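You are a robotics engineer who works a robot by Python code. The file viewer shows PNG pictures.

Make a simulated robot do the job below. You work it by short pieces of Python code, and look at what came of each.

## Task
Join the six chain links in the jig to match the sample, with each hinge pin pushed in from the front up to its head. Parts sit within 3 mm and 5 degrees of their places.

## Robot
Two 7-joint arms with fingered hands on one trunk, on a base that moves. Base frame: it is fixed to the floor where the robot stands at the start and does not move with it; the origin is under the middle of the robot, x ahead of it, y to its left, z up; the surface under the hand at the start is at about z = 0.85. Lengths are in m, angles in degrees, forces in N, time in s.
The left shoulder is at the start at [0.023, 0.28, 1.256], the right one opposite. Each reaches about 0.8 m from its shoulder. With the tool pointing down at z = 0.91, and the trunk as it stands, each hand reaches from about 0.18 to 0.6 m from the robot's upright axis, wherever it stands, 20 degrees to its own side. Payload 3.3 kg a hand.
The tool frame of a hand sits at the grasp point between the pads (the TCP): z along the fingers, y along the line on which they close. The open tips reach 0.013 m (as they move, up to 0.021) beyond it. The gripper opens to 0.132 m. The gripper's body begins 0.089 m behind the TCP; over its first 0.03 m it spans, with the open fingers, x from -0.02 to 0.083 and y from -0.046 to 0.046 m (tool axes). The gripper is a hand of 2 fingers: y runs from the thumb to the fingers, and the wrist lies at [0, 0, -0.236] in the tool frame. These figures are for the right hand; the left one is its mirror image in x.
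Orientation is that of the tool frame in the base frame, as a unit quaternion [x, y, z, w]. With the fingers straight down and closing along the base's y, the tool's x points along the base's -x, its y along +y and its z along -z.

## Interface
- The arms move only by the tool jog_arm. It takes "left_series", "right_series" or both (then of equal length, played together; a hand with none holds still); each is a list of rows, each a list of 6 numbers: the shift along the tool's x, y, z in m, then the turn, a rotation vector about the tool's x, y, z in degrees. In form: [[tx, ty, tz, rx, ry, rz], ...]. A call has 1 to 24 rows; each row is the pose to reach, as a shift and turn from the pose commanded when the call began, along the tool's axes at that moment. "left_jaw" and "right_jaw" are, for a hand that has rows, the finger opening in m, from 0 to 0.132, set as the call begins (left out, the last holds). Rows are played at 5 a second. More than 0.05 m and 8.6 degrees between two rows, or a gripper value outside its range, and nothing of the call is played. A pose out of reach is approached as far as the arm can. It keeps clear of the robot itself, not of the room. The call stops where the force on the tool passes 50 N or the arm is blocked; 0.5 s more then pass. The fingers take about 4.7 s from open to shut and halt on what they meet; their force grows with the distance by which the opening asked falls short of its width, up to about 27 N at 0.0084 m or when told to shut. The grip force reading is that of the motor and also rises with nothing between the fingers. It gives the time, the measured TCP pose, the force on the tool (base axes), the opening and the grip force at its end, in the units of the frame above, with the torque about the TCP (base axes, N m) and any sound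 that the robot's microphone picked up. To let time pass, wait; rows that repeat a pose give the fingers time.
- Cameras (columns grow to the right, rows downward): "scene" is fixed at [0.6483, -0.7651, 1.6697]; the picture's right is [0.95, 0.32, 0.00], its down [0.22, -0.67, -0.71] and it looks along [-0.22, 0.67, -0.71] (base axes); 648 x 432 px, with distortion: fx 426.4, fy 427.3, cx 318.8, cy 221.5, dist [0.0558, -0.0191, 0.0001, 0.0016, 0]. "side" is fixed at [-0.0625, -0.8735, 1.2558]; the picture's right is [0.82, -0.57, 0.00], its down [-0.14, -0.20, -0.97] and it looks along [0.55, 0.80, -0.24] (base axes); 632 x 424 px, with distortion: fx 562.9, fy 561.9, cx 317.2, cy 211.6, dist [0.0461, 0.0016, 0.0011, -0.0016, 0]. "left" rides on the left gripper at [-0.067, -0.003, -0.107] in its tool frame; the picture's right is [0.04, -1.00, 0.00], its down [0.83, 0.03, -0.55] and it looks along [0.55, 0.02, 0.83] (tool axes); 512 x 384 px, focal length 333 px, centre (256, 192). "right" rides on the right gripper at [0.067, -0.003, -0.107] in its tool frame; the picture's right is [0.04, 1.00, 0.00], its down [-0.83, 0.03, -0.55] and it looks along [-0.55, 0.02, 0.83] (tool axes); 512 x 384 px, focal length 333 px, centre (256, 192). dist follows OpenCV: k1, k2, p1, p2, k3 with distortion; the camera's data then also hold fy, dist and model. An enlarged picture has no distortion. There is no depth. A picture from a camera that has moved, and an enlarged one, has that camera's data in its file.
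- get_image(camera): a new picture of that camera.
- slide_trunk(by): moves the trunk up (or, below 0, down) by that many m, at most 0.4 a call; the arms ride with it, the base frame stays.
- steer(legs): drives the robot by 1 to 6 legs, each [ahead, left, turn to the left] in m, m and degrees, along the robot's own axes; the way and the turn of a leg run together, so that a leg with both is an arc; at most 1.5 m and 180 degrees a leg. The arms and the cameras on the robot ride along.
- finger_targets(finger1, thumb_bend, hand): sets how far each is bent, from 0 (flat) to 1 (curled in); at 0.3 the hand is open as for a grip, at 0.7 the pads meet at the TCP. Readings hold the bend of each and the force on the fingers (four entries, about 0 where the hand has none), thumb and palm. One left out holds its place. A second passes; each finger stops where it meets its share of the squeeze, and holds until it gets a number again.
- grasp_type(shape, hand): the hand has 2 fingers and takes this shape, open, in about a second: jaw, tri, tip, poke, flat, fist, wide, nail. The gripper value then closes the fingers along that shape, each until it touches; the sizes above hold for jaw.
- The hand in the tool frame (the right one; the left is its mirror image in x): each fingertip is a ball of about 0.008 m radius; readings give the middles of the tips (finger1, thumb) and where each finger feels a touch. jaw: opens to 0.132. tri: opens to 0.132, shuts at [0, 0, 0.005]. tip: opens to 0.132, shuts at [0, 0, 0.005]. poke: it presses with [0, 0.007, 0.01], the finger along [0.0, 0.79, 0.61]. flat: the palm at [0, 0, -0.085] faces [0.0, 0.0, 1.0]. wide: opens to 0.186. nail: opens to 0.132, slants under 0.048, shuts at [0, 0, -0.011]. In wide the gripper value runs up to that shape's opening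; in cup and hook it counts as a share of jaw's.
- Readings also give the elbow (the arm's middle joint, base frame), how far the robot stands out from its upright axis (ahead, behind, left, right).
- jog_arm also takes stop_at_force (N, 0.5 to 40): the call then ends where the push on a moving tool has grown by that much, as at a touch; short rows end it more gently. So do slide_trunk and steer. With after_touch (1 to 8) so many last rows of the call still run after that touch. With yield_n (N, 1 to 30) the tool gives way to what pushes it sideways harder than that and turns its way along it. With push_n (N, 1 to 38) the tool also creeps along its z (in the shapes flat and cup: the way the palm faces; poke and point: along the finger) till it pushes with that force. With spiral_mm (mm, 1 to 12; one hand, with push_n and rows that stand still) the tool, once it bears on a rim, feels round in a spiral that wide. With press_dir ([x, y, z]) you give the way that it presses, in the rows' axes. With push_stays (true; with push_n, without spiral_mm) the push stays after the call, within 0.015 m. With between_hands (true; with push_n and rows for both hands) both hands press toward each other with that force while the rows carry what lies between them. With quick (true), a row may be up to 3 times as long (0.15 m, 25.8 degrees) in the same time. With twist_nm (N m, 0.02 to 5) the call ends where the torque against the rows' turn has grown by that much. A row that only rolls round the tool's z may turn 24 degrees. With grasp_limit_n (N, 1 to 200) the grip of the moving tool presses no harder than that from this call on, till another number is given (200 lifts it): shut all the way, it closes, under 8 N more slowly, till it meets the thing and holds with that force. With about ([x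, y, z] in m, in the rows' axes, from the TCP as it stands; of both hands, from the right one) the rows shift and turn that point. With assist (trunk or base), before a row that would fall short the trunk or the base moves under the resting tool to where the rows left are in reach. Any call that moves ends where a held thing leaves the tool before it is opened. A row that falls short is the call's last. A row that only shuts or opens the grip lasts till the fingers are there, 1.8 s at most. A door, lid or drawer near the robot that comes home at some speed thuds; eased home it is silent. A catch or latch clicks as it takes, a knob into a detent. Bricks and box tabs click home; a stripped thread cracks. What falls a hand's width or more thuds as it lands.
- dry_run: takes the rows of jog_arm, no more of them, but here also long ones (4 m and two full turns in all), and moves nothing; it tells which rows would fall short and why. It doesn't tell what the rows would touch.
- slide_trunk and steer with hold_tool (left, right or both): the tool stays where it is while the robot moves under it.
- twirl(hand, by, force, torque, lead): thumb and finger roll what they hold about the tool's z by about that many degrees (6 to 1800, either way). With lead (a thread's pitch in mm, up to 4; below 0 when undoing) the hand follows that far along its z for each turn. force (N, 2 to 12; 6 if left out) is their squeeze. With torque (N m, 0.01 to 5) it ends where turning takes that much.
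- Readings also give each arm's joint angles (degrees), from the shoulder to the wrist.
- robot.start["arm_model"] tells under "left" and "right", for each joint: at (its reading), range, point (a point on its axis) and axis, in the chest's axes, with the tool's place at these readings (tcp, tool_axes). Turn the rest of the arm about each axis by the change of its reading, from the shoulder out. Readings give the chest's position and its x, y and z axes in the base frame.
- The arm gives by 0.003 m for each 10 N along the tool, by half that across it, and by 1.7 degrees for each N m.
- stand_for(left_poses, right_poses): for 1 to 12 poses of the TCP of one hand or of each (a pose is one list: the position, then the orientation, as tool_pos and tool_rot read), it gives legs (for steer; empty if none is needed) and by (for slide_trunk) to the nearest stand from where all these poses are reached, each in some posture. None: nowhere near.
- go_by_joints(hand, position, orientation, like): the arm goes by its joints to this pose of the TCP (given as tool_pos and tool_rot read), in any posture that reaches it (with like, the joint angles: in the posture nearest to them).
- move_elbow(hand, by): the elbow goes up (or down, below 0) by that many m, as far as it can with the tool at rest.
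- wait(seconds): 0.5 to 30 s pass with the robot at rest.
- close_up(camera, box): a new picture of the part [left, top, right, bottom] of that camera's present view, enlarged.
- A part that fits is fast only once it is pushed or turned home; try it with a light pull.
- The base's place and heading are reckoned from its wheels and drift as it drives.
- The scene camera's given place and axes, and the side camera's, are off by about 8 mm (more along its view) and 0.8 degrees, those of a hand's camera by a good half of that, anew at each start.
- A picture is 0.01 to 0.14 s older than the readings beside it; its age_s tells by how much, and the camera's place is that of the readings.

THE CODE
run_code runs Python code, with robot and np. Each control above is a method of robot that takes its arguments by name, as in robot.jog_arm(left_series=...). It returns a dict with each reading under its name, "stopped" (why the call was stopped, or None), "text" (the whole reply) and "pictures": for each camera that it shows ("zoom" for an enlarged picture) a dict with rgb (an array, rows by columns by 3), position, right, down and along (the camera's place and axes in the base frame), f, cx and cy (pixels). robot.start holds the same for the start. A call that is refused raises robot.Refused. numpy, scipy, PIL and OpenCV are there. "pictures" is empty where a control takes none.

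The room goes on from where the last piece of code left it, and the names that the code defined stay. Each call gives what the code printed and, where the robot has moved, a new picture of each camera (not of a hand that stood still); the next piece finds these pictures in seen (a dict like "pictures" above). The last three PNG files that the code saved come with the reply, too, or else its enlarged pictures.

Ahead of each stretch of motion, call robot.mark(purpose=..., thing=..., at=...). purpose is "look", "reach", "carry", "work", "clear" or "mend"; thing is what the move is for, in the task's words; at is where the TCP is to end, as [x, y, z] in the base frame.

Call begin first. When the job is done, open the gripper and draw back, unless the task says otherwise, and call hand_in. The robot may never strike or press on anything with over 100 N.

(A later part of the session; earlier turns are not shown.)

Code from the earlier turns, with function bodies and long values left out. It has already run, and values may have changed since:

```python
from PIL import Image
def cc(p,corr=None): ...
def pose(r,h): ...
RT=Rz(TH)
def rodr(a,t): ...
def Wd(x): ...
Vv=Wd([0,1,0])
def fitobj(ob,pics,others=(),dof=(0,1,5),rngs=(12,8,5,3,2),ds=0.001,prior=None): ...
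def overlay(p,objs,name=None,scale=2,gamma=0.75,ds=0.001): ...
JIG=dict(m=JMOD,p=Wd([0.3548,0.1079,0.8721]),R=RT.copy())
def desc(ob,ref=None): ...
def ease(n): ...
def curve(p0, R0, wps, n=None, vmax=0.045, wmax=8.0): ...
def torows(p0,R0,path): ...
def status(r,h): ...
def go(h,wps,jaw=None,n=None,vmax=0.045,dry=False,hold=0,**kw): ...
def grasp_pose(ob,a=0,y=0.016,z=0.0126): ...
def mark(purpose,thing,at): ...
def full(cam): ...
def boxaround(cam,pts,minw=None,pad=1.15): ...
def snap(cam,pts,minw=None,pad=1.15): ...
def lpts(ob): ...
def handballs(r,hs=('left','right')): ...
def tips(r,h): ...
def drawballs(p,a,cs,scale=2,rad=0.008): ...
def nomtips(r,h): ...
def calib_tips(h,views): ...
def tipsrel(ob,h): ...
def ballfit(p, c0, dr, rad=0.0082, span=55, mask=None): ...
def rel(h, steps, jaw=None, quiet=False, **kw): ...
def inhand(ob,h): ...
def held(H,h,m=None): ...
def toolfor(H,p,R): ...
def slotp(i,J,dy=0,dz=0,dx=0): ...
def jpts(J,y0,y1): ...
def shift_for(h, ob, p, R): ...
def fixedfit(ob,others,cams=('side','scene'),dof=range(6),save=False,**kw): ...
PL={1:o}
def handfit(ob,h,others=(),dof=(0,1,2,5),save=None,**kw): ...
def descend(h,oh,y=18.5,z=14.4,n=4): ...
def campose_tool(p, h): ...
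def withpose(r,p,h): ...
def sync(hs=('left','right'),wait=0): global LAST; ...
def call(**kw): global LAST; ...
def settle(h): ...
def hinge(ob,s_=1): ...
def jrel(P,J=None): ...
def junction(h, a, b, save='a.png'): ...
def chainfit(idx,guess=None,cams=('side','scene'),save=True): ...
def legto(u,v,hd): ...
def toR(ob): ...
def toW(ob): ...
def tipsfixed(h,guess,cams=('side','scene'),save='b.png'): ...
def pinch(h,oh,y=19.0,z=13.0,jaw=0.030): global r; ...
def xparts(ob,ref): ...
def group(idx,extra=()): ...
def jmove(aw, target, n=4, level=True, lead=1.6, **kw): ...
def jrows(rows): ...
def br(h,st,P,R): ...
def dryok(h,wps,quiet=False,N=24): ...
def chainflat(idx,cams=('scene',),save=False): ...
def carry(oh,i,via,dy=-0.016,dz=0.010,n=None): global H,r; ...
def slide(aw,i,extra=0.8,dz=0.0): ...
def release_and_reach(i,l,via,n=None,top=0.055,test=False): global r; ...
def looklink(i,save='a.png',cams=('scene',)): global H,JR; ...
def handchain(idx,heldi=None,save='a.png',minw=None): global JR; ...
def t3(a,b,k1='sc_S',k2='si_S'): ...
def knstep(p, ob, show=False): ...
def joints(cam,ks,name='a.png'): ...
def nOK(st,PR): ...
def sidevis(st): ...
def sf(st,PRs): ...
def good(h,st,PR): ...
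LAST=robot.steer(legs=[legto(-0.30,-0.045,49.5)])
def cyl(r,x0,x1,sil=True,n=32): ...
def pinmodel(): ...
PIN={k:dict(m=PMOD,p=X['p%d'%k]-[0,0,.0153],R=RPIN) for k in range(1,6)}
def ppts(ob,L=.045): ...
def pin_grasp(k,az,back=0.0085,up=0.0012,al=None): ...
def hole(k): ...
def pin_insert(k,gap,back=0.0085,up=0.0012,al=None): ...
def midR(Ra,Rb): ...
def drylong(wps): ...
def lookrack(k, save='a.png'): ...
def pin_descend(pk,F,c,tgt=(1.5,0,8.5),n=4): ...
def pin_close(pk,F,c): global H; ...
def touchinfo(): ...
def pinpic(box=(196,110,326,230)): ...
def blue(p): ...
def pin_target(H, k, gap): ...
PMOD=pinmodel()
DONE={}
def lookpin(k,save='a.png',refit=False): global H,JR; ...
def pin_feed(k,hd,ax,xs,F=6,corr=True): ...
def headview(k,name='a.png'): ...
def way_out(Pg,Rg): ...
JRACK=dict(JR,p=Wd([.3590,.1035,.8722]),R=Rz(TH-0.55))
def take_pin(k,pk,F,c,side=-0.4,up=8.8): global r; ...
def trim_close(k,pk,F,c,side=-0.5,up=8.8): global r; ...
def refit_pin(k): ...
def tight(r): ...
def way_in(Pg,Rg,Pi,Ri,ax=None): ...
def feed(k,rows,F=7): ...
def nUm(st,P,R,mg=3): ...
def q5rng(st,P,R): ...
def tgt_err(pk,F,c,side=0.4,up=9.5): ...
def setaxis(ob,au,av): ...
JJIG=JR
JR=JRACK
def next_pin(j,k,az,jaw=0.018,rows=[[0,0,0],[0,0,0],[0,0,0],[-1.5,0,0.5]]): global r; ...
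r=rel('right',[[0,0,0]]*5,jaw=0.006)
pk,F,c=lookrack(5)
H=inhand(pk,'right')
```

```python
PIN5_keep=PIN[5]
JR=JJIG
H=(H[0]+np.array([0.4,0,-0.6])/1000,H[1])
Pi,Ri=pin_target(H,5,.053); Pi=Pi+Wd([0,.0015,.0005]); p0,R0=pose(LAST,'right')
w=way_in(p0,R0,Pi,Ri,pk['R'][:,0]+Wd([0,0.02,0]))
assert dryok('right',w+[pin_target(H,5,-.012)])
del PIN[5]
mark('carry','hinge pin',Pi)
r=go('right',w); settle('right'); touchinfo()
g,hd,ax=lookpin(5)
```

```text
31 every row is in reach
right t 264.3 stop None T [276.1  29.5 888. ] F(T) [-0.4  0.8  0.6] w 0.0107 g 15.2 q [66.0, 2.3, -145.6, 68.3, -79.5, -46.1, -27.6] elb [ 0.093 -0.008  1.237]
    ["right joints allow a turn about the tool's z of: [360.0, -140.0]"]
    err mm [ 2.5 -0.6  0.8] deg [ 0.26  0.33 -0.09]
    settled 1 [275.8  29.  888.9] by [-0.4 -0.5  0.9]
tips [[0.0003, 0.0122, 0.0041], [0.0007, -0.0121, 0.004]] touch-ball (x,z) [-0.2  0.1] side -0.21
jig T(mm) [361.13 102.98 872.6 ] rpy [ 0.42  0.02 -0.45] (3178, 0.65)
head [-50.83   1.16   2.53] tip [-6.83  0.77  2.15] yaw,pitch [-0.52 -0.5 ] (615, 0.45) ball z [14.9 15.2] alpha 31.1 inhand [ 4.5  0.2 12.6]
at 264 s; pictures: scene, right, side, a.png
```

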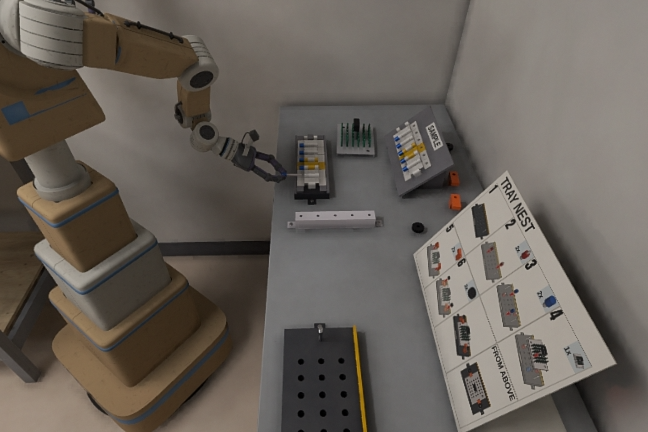

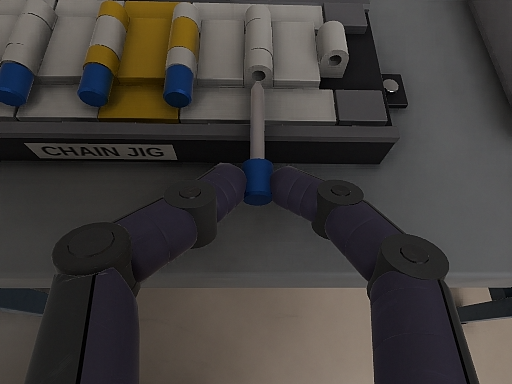

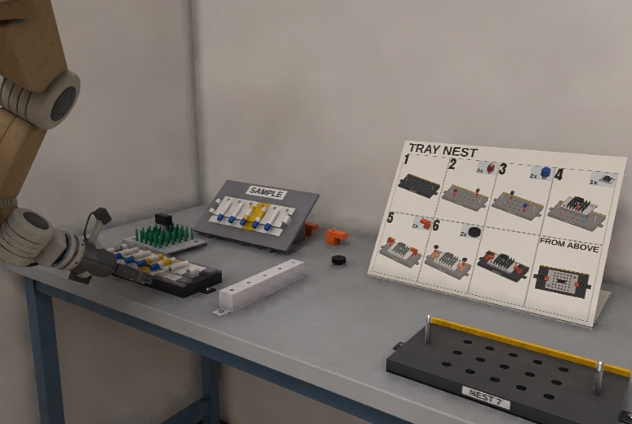

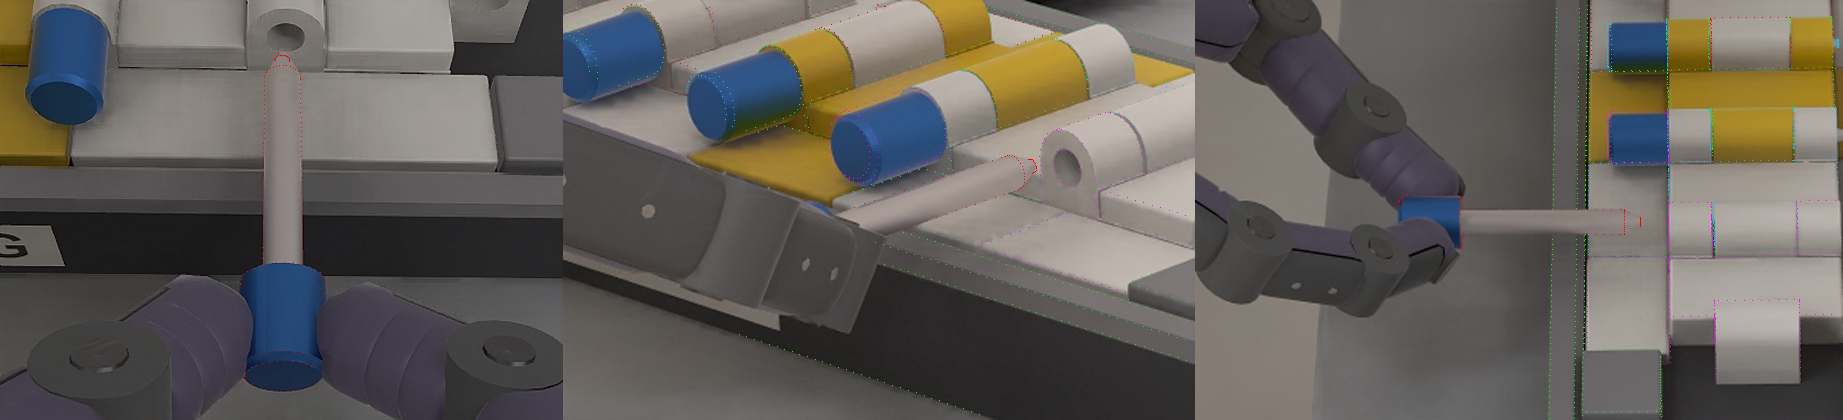

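```python
mark('work','hinge pin',pin_target(H,5,0)[0])
r=feed(5,[[1.5,-.5,-1.0],[4,-.8,-1.6]],F=6)
g,hd,ax=lookpin(5)
```

```text
right t 265.1 stop None T [280.   28.5 887.5] F(T) [ 0.4 -0.5  0.5] w 0.0107 g 15.4 q [65.3, 4.4, -142.3, 67.4, -79.4, -49.0, -30.7] elb [ 0.102 -0.015  1.23 ]
    ["right joints allow a turn about the tool's z of: [360.0, -140.0]"]
    moved [ 4.3 -0.5 -1.4] ff [13.7, 0.0, 0.0, 0.0, 13.7, 0.1] [[0.0, 0.007, 0.0046], [0.0002, -0.0054, 0.0043]] tq [-0.01 -0.06  0.02]
    settled 1 [282.   27.4 888.2] by [ 1.9 -1.1  0.7]
tips [[0.0003, 0.0122, 0.0041], [0.0007, -0.0121, 0.004]] touch-ball (x,z) [-0.4  0.4] side -0.55
jig T(mm) [362.74 102.23 873.16] rpy [ 0.4  -0.13 -0.43] (3248, 0.68)
head [-46.14   0.35   1.43] tip [-2.14 -0.08  1.19] yaw,pitch [-0.56 -0.31] (641, 0.27) ball z [13.9 14.3] alpha 31.3 inhand [ 4.4  0.2 12.8]
at 265 s; pictures: scene, right, side, a.png
```

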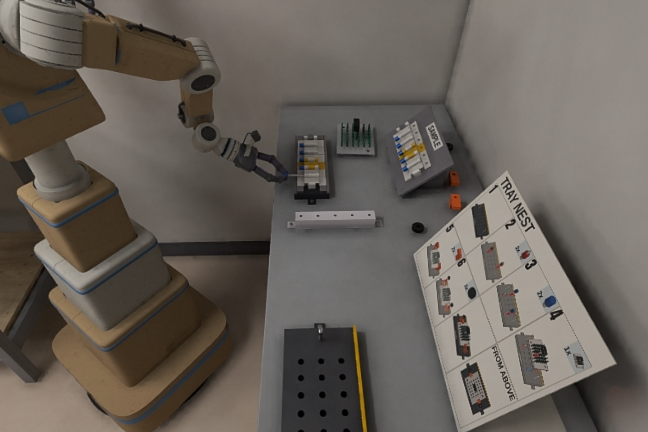

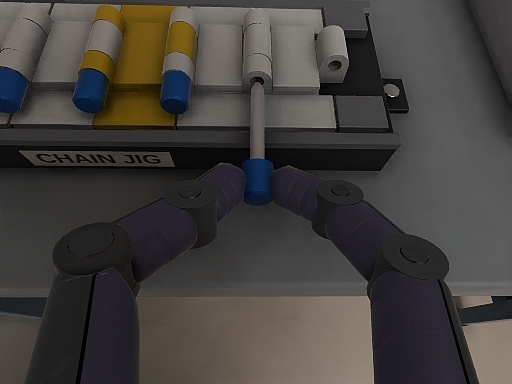

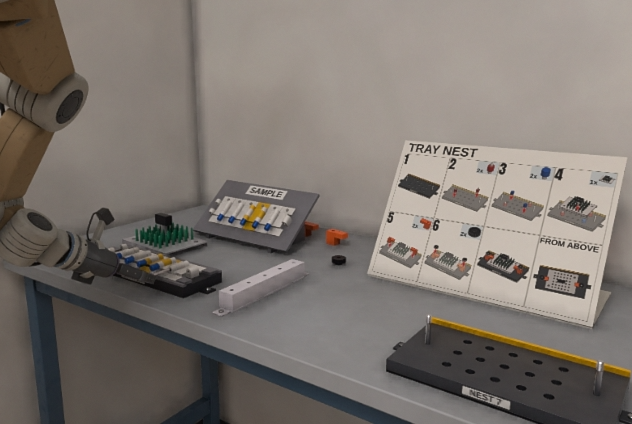

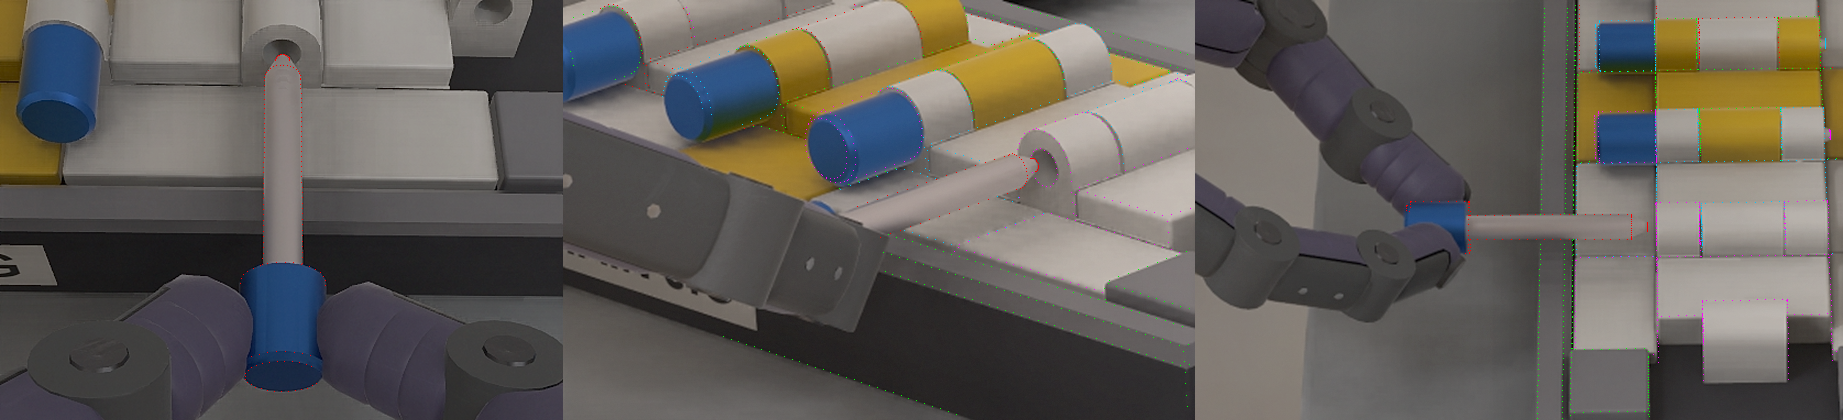

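```python
r=feed(5,[[2,0,-.7],[5,0,-.8],[9,0,-.8],[13,0,-.7],[17,0,-.5],[22,0,-.4],[27,0,-.4],[32,-.1,-.4],[37,-.1,-.6],[41,-.2,-.7],[44,-.2,-.8],[47,-.2,-.8],[49,-.2,-.8],[50.5,-.2,-.8]],F=9)
g,hd,ax=lookpin(5)
headview(5,'b.png')
```

```text
right t 267.7 stop stopped in row 10 (right hand): the force on the tool changed by as much as was asked; the commanded pose now lies on the row's line, as far along as the tool got T [312.3  28.4 887.2] F(T) [ 0.6 -0.3  2.3] w 0.0113 g 17.4 q [63.6, 13.9, -129.8, 64.7, -72.1, -58.9, -49.4] elb [ 0.132 -0.048  1.231]
    ["right joints allow a turn about the tool's z of: [360.0, -130.0]", "stopped in row 10 (right hand): the force on the tool changed by as much as was asked; the commanded pose now lies on the row's line, as far along as the tool got"]
    moved [30.3  1.  -1. ] ff [14.9, 0.0, 0.0, 0.0, 16.9, 0.0] [[-0.0001, 0.0066, 0.0038], [-0.001, -0.0079, 0.0044]] tq [ 0.06 -0.01 -0.01]
    settled 1 [312.9  27.7 887.2] by [ 0.5 -0.7 -0. ]
tips [[0.0003, 0.0122, 0.0041], [0.0007, -0.0121, 0.004]] touch-ball (x,z) [-1.  0.] side -0.92
jig T(mm) [362.31 102.1  872.13] rpy [-0.22 -0.45 -0.78] (2712, 0.53)
head [-15.04   0.35   1.22] tip [28.89  0.48 -1.23] yaw,pitch [ 0.18 -3.18] (326, 0.28) ball z [13.1 13.7] alpha 29.1 inhand [ 4.6  0.5 11.8]
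at 268 s; pictures: scene, right, side, a.png, b.png
```

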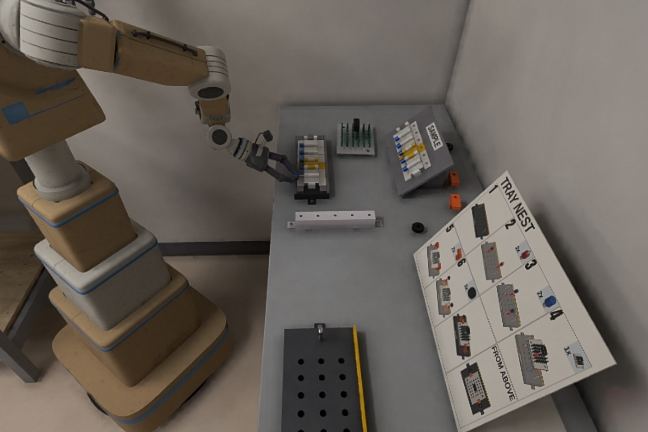

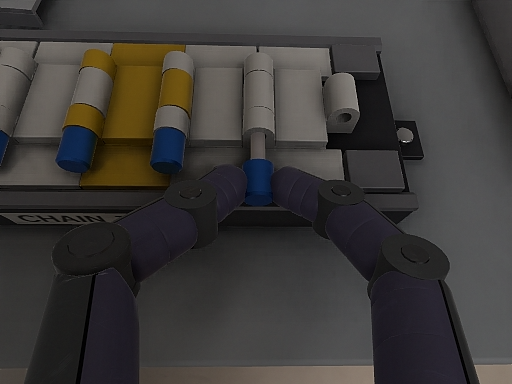

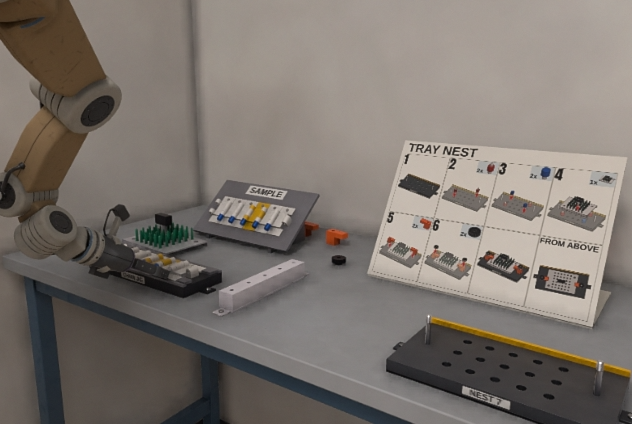

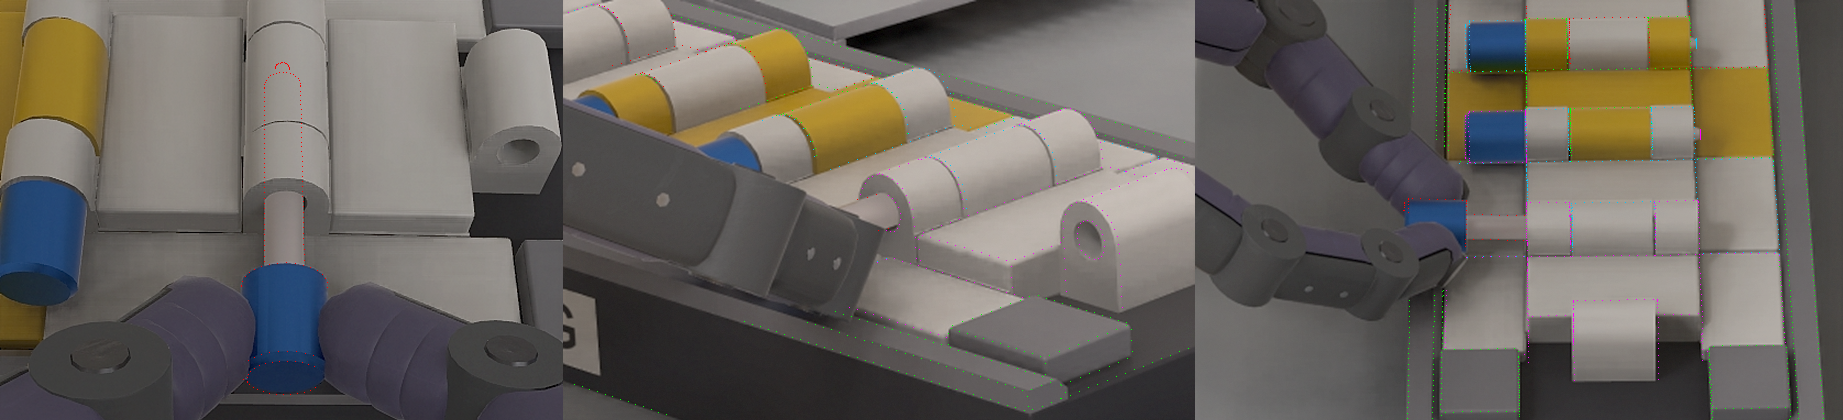

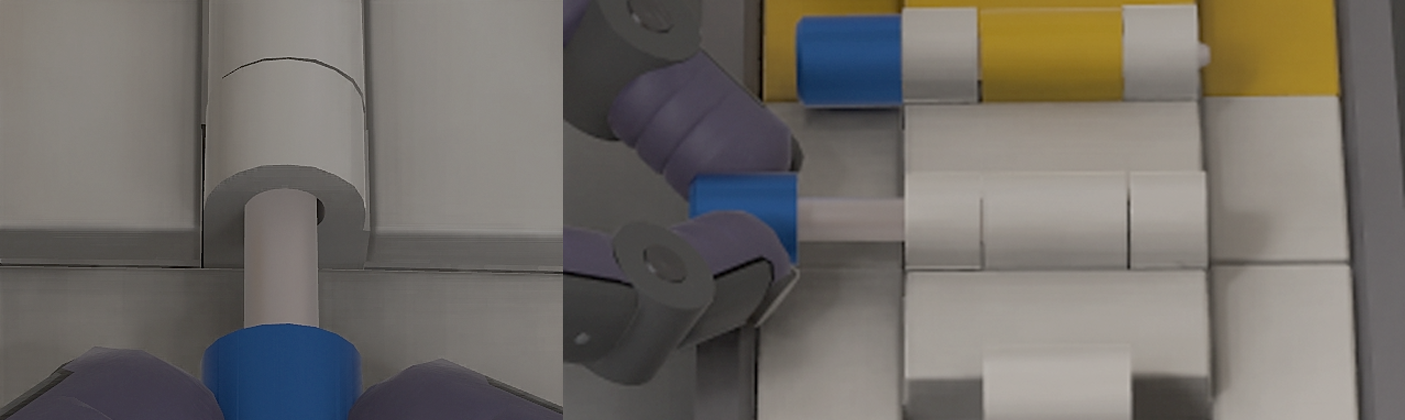

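```python
r=feed(5,[[0.5,-.2,1.3],[4,-.4,1.5],[8,-.5,1.4],[12,-.5,1.1],[15,-.5,.8],[17.5,-.5,.7],[19.5,-.5,.7]],F=9)
g,hd,ax=lookpin(5)
headview(5,'b.png')
```

```text
right t 269.6 stop None T [328.3  27.  887.5] F(T) [-4.6 -0.2  2.5] w 0.011 g 15.8 q [62.8, 18.0, -125.4, 64.1, -66.3, -62.2, -59.0] elb [ 0.142 -0.062  1.226]
    ["right joints allow a turn about the tool's z of: [360.0, -120.0]"]
    moved [15.5 -0.7  0.3] ff [16.4, 0.0, 0.0, 0.1, 18.1, 0.2] [[-0.001, 0.0066, 0.0049], [-0.0006, -0.0065, 0.005]] tq [ 0.04  0.02 -0.01]
    settled 1 [328.9  26.8 886.6] by [ 0.6 -0.2 -0.9]
tips [[0.0003, 0.0122, 0.0041], [0.0005, -0.0117, 0.0038]] touch-ball (x,z) [-1.2  1. ] side -1.55
jig T(mm) [361.93 102.53 872.73] rpy [ 0.42 -0.   -0.23] (2387, 0.61)
head [ 0.4  -0.59  0.47] tip [44.37 -1.2  -1.12] yaw,pitch [-0.79 -2.07] (176, 0.45) ball z [12.6 12.9] alpha 29.3 inhand [ 4.2  0.6 11.8]
at 270 s; pictures: scene, right, side, a.png, b.png
```

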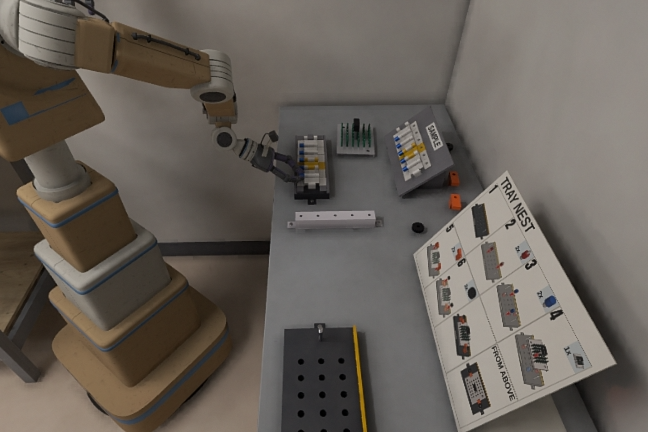

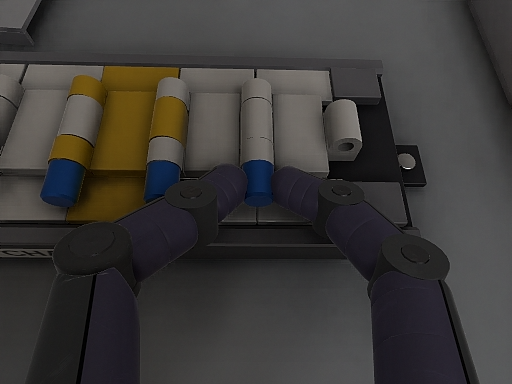

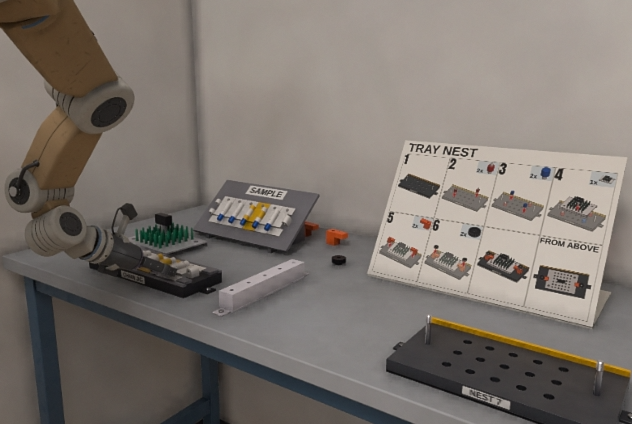

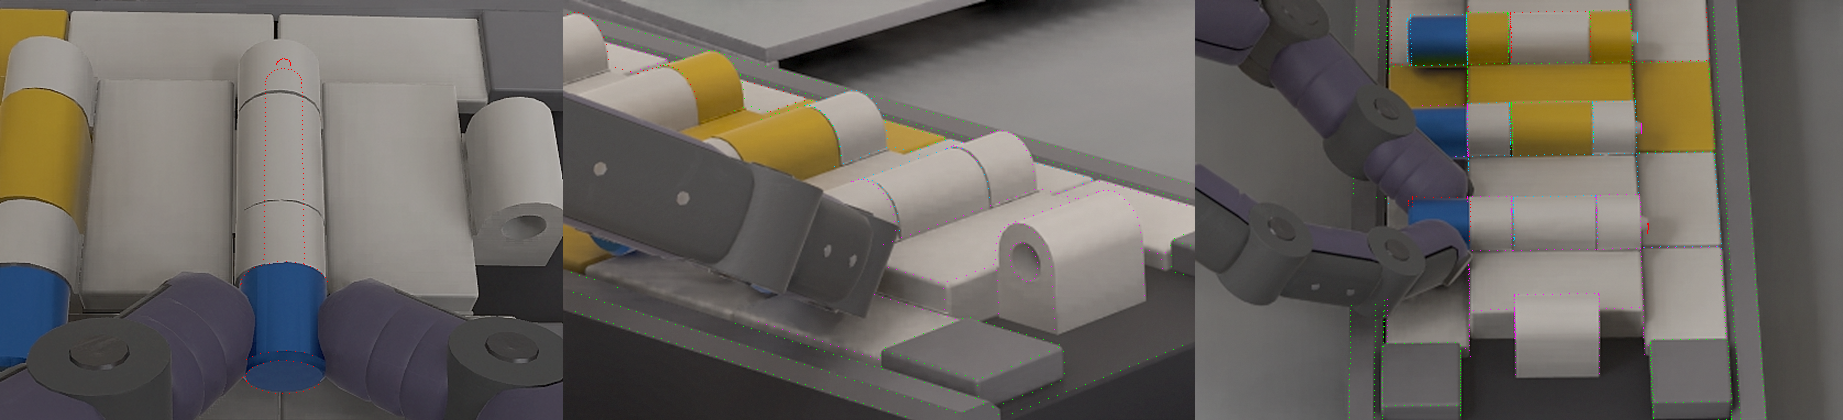

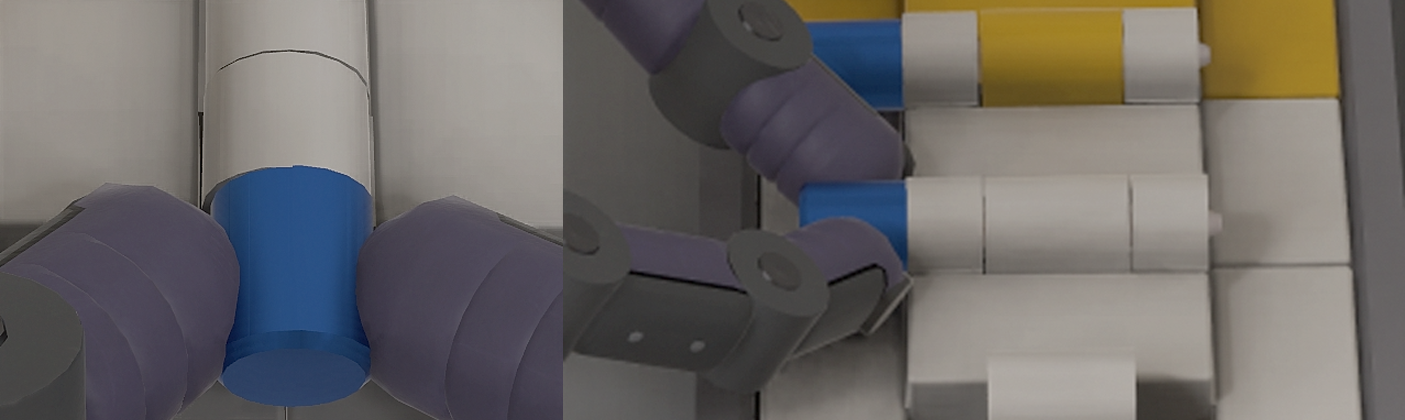

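```python
p0,R0=pose(LAST,'right')
opts={}
for name,(d,tl) in dict(a=([-.05,0,.13],0),b=([-.05,0,.13],15),c=([-.05,0,.13],30),d=([-.06,.05,.14],0),e=([-.06,.05,.14],15),f=([-.07,-.03,.14],40)).items():
    R1=rodr(Vv,np.radians(tl))@R0
    opts[name]=[(p0+Wd([-.012,0,.028]),R0),(p0+Wd(d),R1)]
    print(name,end=' '); dryok('right',opts[name])
```

```text
a 4 every row is in reach
b 4 every row is in reach
c 6 every row is in reach
d 5 every row is in reach
e 5 every row is in reach
f 8 every row is in reach
at 270 s; pictures: scene, side
```

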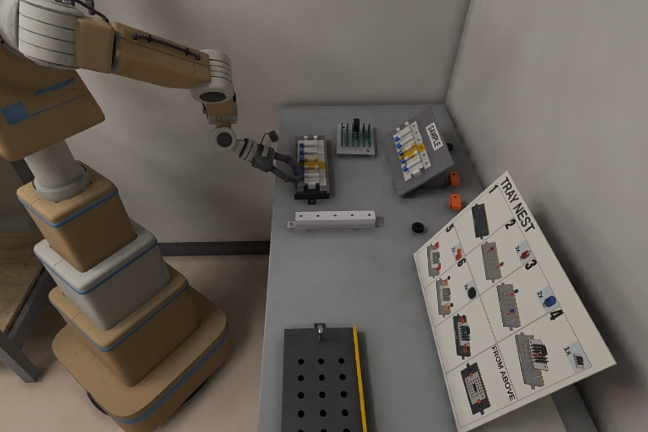

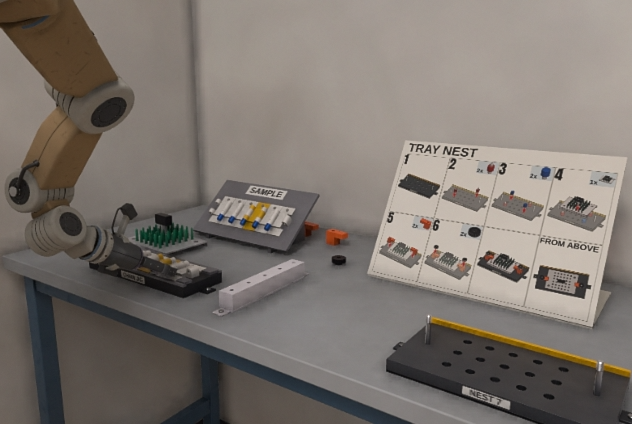

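```python
Pe=p0+Wd([-.07,.03,.15])
assert dryok('right',[(p0+Wd([-.012,0,.028]),R0),(Pe,R0)])
mark('clear','hinge pin',Pe)
r=rel('right',jrows([[-.5,0,0],[-1,0,0.3],[-1.3,0,0.5],[-2.5,0,1.5]]),jaw=0.018)
assert LAST['right_grip_width']>0.015 and max(LAST['right_finger forces'])<3
DONE[5]=dict(m=PMOD,p=hole(5),R=RT.copy())
p0,R0=pose(LAST,'right'); path=curve(p0,R0,[(p0+Wd([-.012,0,.028]),R0),(Pe,R0)],n=10)
cut=next(i for i,(P_,_) in enumerate(path) if P_[2]-p0[2]>0.025)+1
r=call(right_series=torows(p0,R0,path[:cut])); assert not r['stopped']
r=call(right_series=torows(*path[cut-1],path[cut:]),right_jaw=0.06); status(r,'right'); settle('right')
chainflat([1,2,3],cams=('side','scene')); chainflat([4,5,6],cams=('side','scene'))
joints('scene',[1,2,3,4,5],'a.png')
pts=np.concatenate([lpts(PL[i]) for i in PL])
Image.fromarray(np.hstack([overlay(cc(snap(c_,pts,minw=70)),[],None,scale=1.4)[:590] for c_ in('side','scene')])).save('b.png')
```

```text
6 every row is in reach
right t 271.7 stop None T [328.   26.8 887.6] F(T) [-0.5  0.4  0.6] w 0.0183 g 0.1 q [62.7, 18.1, -125.0, 64.5, -67.3, -62.7, -58.3] elb [ 0.143 -0.065  1.226]
    ["right joints allow a turn about the tool's z of: [360.0, -130.0]"]
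    moved [-0.9 -0.   1. ] ff [0.0, 0.0, 0.0, 0.0, 0.4, 0.0] [None, [0.0, -0.0195, 0.0149]] tq [ 0.01 -0.    0.01]
right t 273.7 stop None T [295.1  38.9 957.1] F(T) [-0.1 -0.5 -0.4] w 0.059 g 0.1 q [79.5, 4.9, -146.9, 84.6, -84.2, -41.5, -21.9] elb [0.122 0.001 1.299]
    ['right hand out of reach, approached as far as the arm can: row 2 (row 2: joint 3, 5 at its end (1 is at the shoulder); short by 0.005 m and 0.0 degrees)', "right joints allow a turn about the tool's z of: [190.0, -140.0]"]
    settled 1 [297.6  37.4 957.4] by [ 2.5 -1.5  0.3]
1 rel(mm) [ 0.53 95.97 -0.15] rpy [0.   0.   0.44] (818, 0.46)
2 rel(mm) [ 0.49 57.16 -0.15] rpy [0.  0.  0.6] (739, 0.49)
3 rel(mm) [ 0.43 18.64 -0.15] rpy [0.   0.   0.12] (777, 0.49)
4 rel(mm) [  0.26 -19.38  -0.15] rpy [-0.    0.   -0.03] (827, 0.53)
5 rel(mm) [  0.21 -57.4   -0.15] rpy [ 0.    0.   -0.44] (811, 0.5)
6 rel(mm) [  0.34 -95.71  -0.15] rpy [0.   0.   0.07] (871, 0.47)
joint 1 [0.42 0.32]
joint 2 [0.45 0.8 ]
joint 3 [-0.03  0.17]
joint 4 [0.03 0.17]
joint 5 [0.42 2.68]
Traceback (most recent call last):
  File "code143", line 14, in <module>
    Image.fromarray(np.hstack([overlay(cc(snap(c_,pts,minw=70)),[],None,scale=1.4)[:590] for c_ in('side','scene')])).save('b.png')
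                    ~~~~~~~~~^^^^^^^^^^^^^^^^^^^^^^^^^^^^^^^^^^^^^^^^^^^^^^^^^^^^^^^^^^^^^^^^^^^^^^^^^^^^^^^^^^^^^^^
ValueError: all the input array dimensions except for the concatenation axis must match exactly, but along dimension 0, the array at index 0 has size 589 and the array at index 1 has size 590
at 274 s; pictures: scene, right, side, a.png
```

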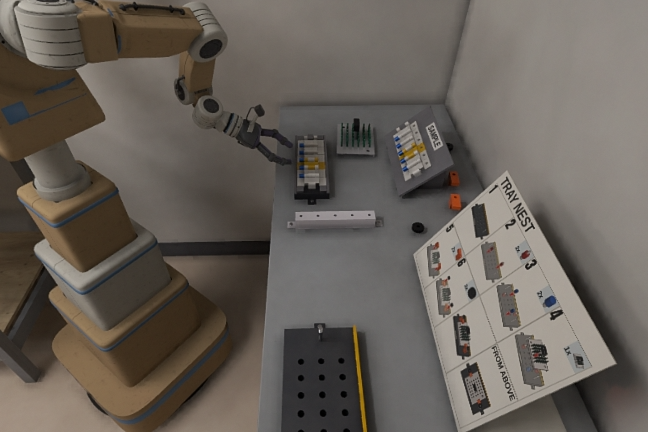

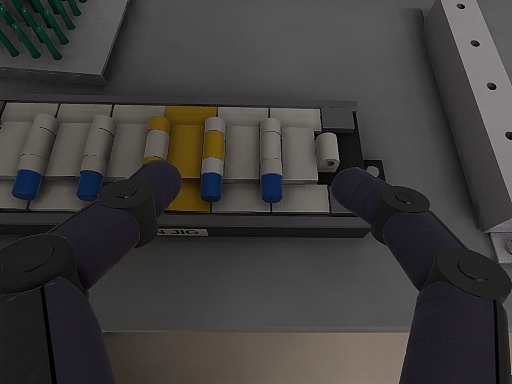

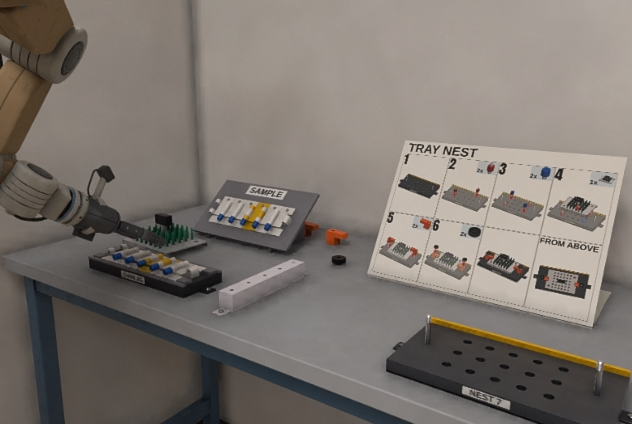

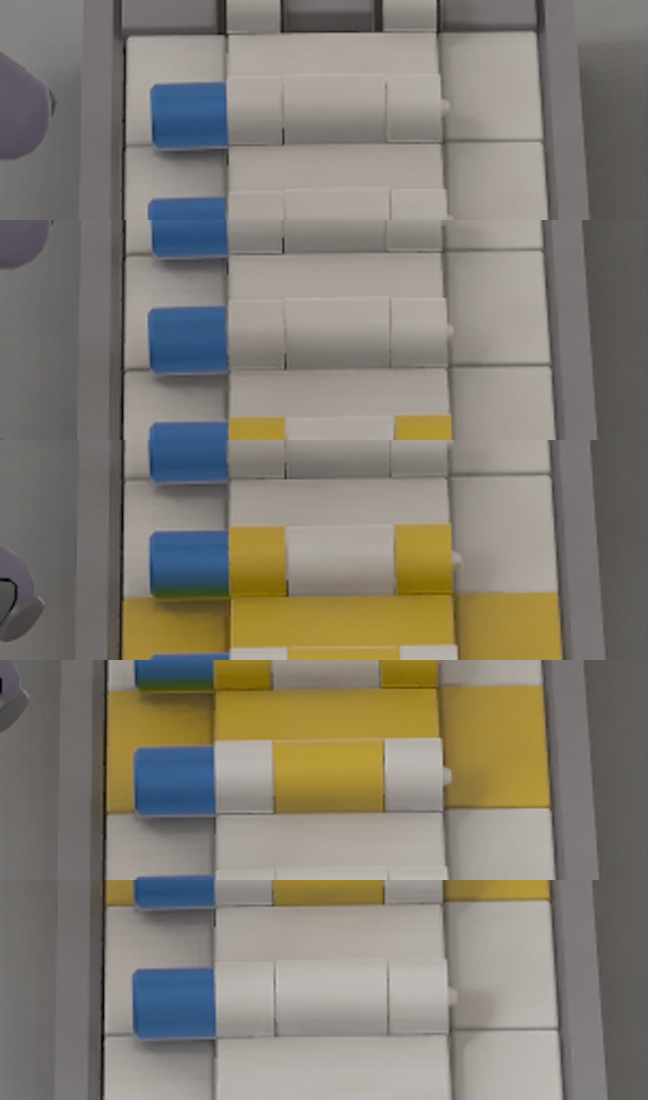

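```python
def z_(cam,box,w=760):
    a=robot.close_up(camera=cam,box=box)['pictures']['zoom']['rgb']; im=Image.fromarray(a); return np.array(im.resize((w,int(w*2/3))))
top=np.hstack([z_('side',[85,220,225,313]),z_('side',[190,168,320,255])])
bot=np.hstack([z_('scene',[255,128,372,206]),z_('scene',[362,112,479,190])])
Image.fromarray(np.vstack([top,bot])).save('a.png')
a=robot.close_up(camera='right',box=[0,90,190,232])['pictures']['zoom']['rgb']; b=robot.close_up(camera='right',box=[180,90,370,232])['pictures']['zoom']['rgb']
Image.fromarray((255*(np.hstack([a,b])/255.)**.7).astype(np.uint8)).resize((1536,574)).save('b.png')
for j in DONE: DONE[j]=dict(m=PMOD,p=hole(j),R=RT.copy())
for j in DONE:
    ps=[cc(snap(c_,ppts(DONE[j]),minw=40)) for c_ in('side','scene')]
    o=fitobj(DONE[j],ps,[JIG]+list(PL.values())+[DONE[i] for i in DONE if i!=j],dof=(0,1,2),rngs=(8,5,3,2),ds=0.0005)
    print(j,(JIG['R'].T@(o['p']-hole(j))*1000).round(2),o['q'])
p0,R0=pose(LAST,'right')
for d,tl in (([-.02,0,.08],15),([-.03,0,.08],30),([-.03,.04,.08],20)):
    w=[(p0+Wd(d),rodr(Vv,np.radians(tl))@R0)]
    print(d,tl,robot.dry_run(right_series=torows(p0,R0,curve(p0,R0,w,n=8)))['text'].split('\n')[0])
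print(LAST['trunk travel left (down, up)'])
```

```text
1 [ 0.37  0.14 -0.91] (295, 0.47)
2 [-0.01 -0.1  -1.05] (414, 0.51)
3 [ 0.3   0.22 -0.87] (319, 0.49)
4 [ 0.41 -0.11 -0.75] (310, 0.5)
5 [ 0.36 -0.24 -0.68] (308, 0.46)
[-0.02, 0, 0.08] 15 every row is in reach
[-0.03, 0, 0.08] 30 every row is in reach
[-0.03, 0.04, 0.08] 20 every row is in reach
[-0.654, 0.106]
at 274 s; pictures: scene, side, a.png, b.png
```

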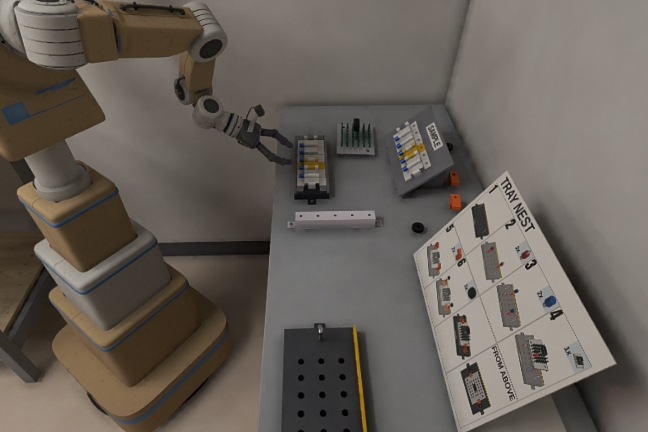

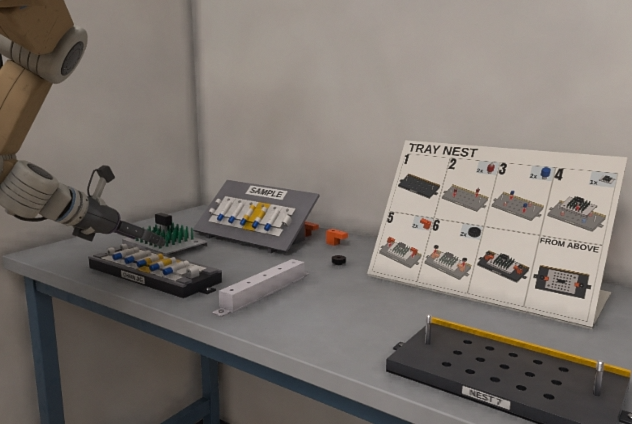

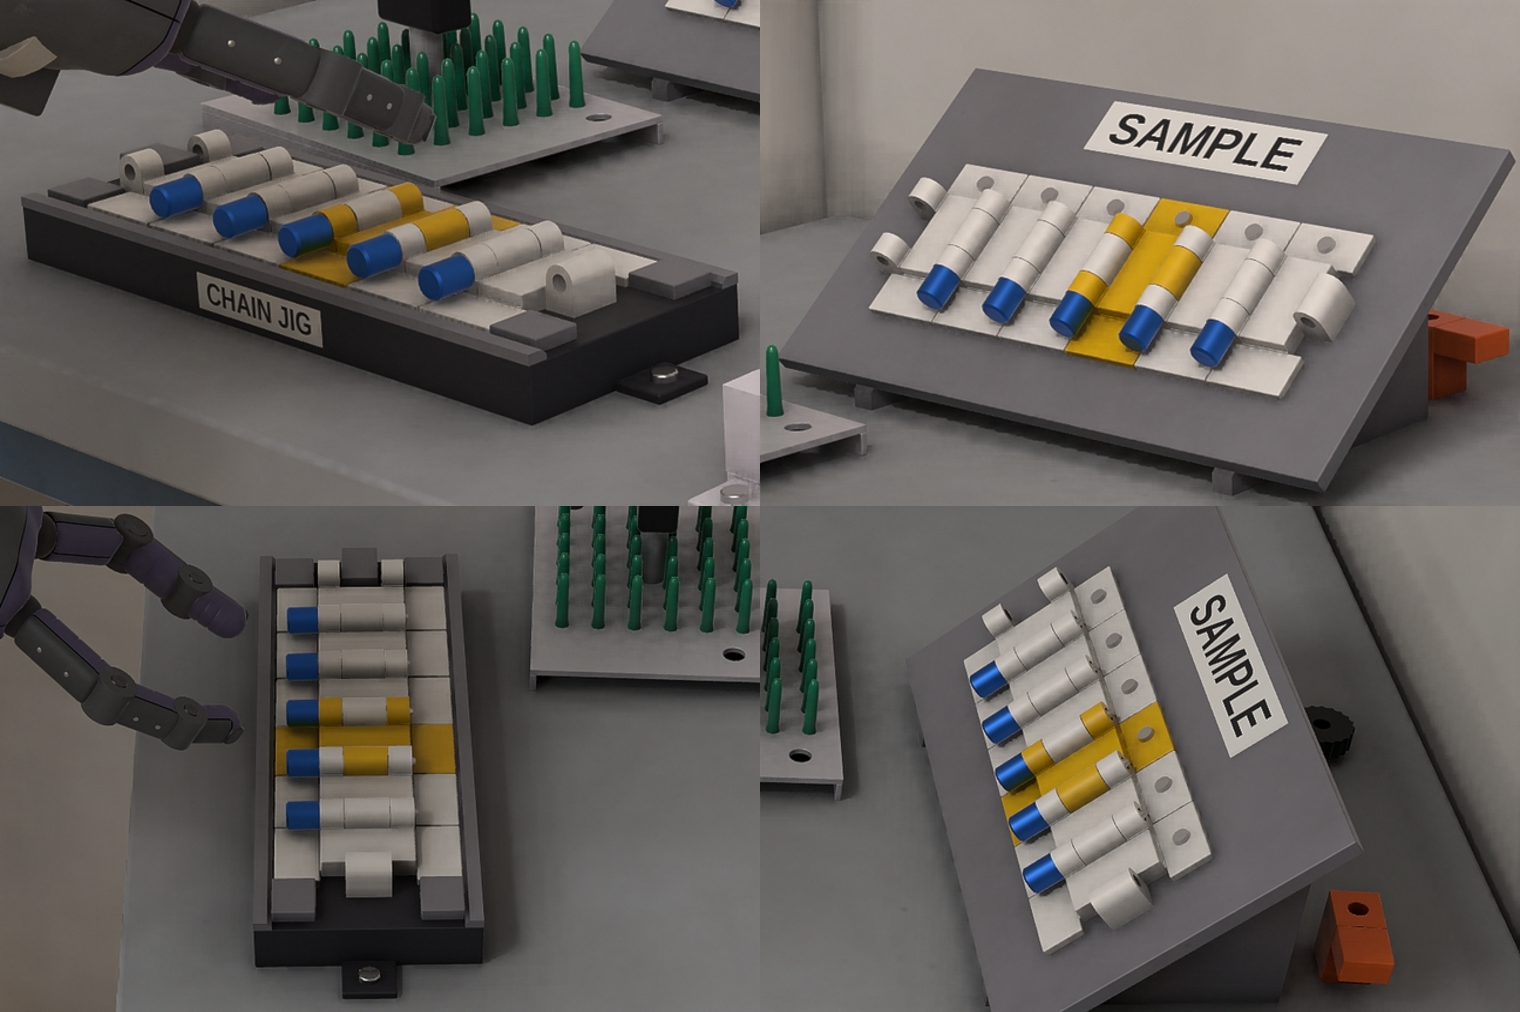

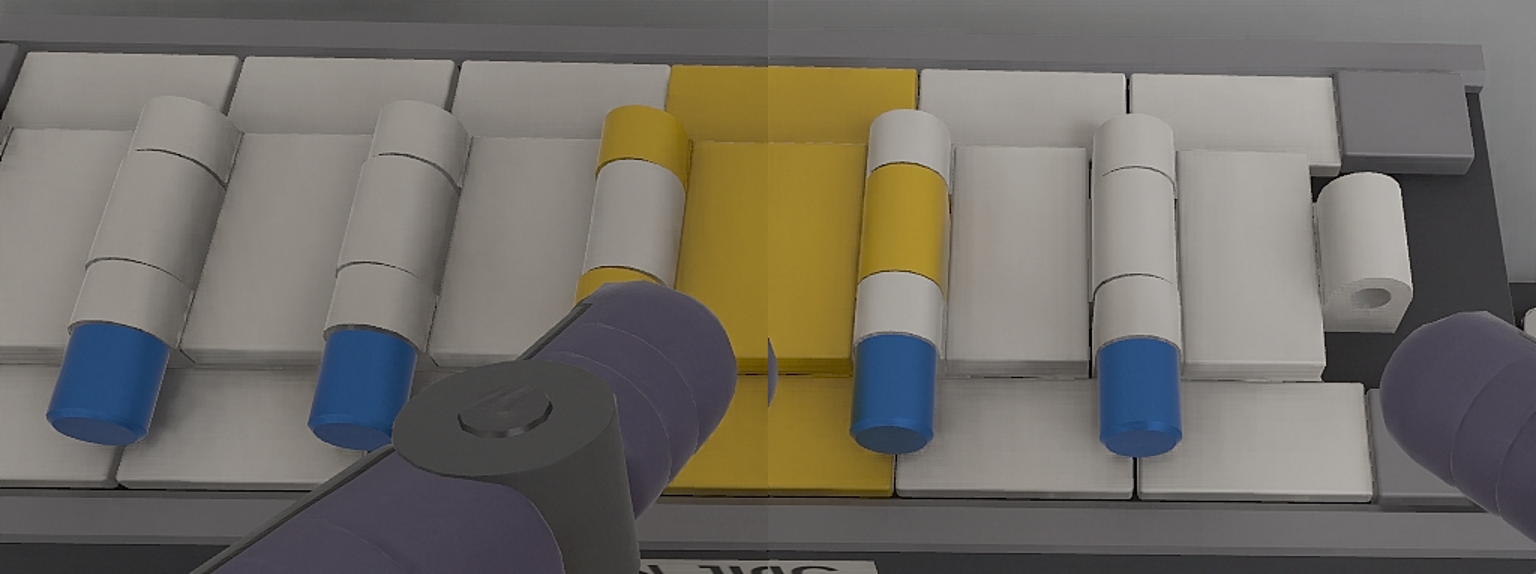

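```python
w=[(p0+Wd([-.03,.04,.08]),rodr(Vv,np.radians(20))@R0)]
mark('clear','chain links',w[0][0])
r=go('right',w,n=8); settle('right')
chainflat([1,2,3],cams=('side','scene')); chainflat([4,5,6],cams=('side','scene'))
Image.fromarray(np.hstack([z_('side',[85,220,225,313]),z_('scene',[255,128,372,206])])).save('a.png')
```

```text
right t 275.7 stop None T [ 266.2   78.3 1039.1] F(T) [-0.4  0.7  0.6] w 0.0593 g 0.0 q [101.9, 17.5, -132.1, 101.2, -78.2, -23.0, -42.1] elb [ 0.167 -0.034  1.411]
    ["right joints allow a turn about the tool's z of: [210.0, -130.0]"]
    err mm [-1.4  0.8  1.7] deg [-0.07  0.16 -0.11]
    settled 1 [ 268.9   78.6 1038.8] by [ 2.7  0.4 -0.3]
1 rel(mm) [ 0.3  95.89 -0.15] rpy [ 0.    0.   -0.31] (826, 0.54)
2 rel(mm) [ 0.47 57.39 -0.15] rpy [0.   0.   0.46] (778, 0.42)
3 rel(mm) [ 0.44 18.66 -0.15] rpy [0.   0.   0.15] (792, 0.49)
4 rel(mm) [  0.27 -19.3   -0.15] rpy [ 0.    0.   -0.11] (842, 0.59)
5 rel(mm) [  0.23 -57.48  -0.15] rpy [ 0.    0.   -0.46] (805, 0.52)
6 rel(mm) [  0.35 -95.91  -0.15] rpy [0.   0.   0.08] (897, 0.59)
at 276 s; pictures: scene, right, side, a.png
```

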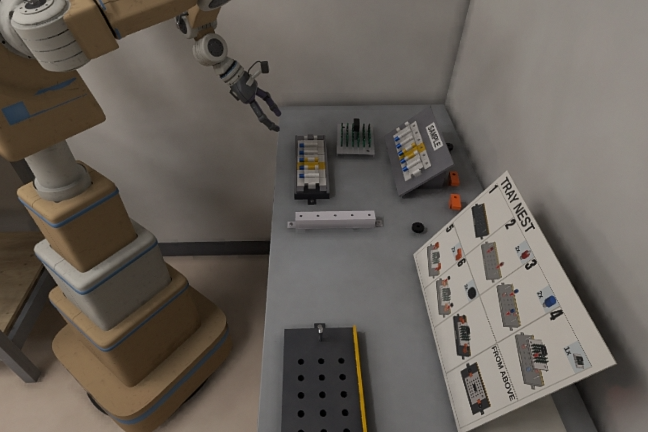

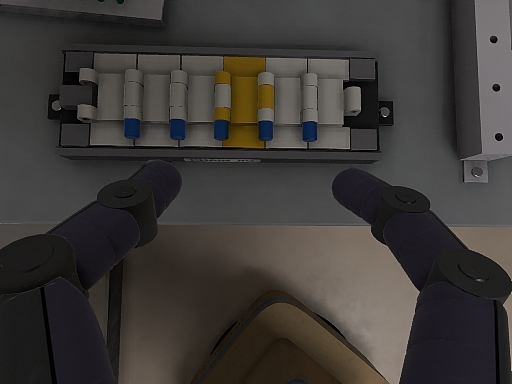

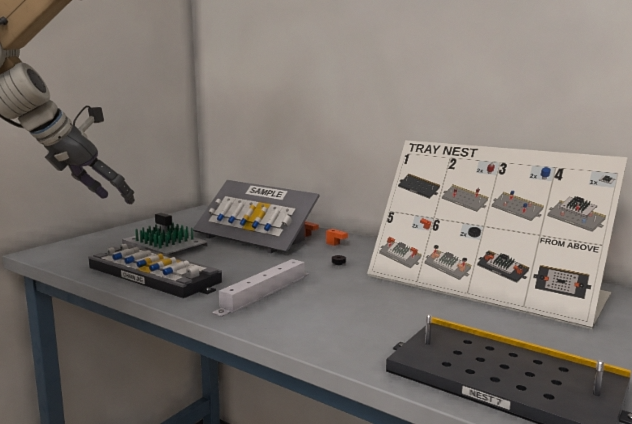

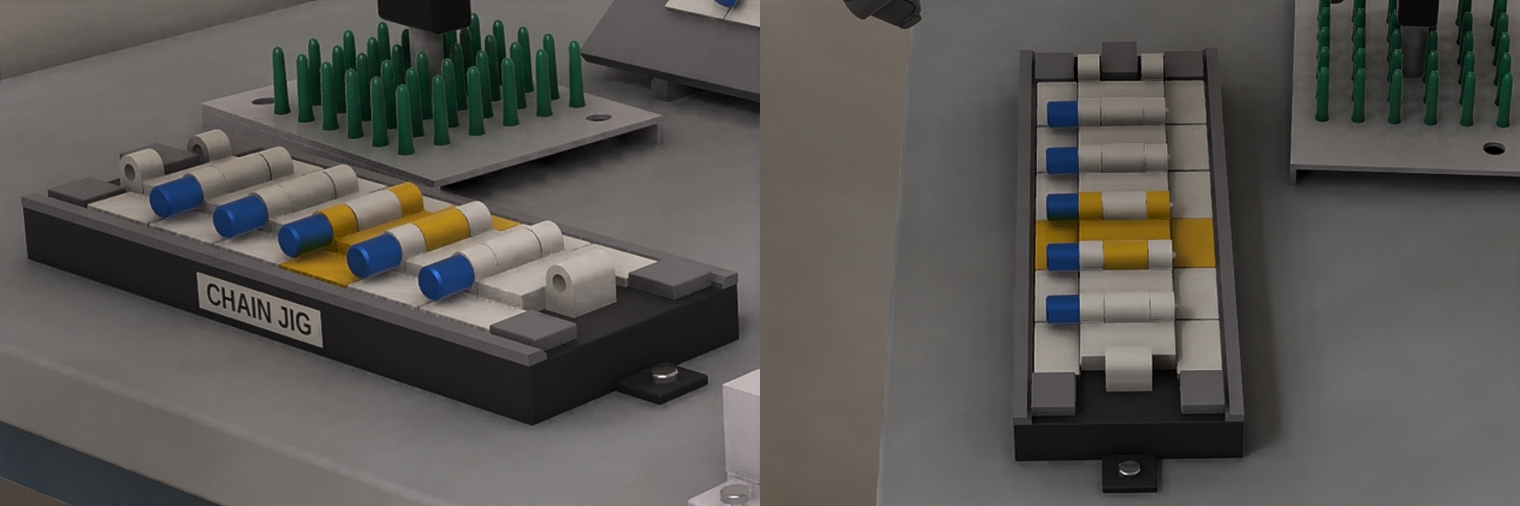

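Request:
hand_in()

```text
Handed in.
```

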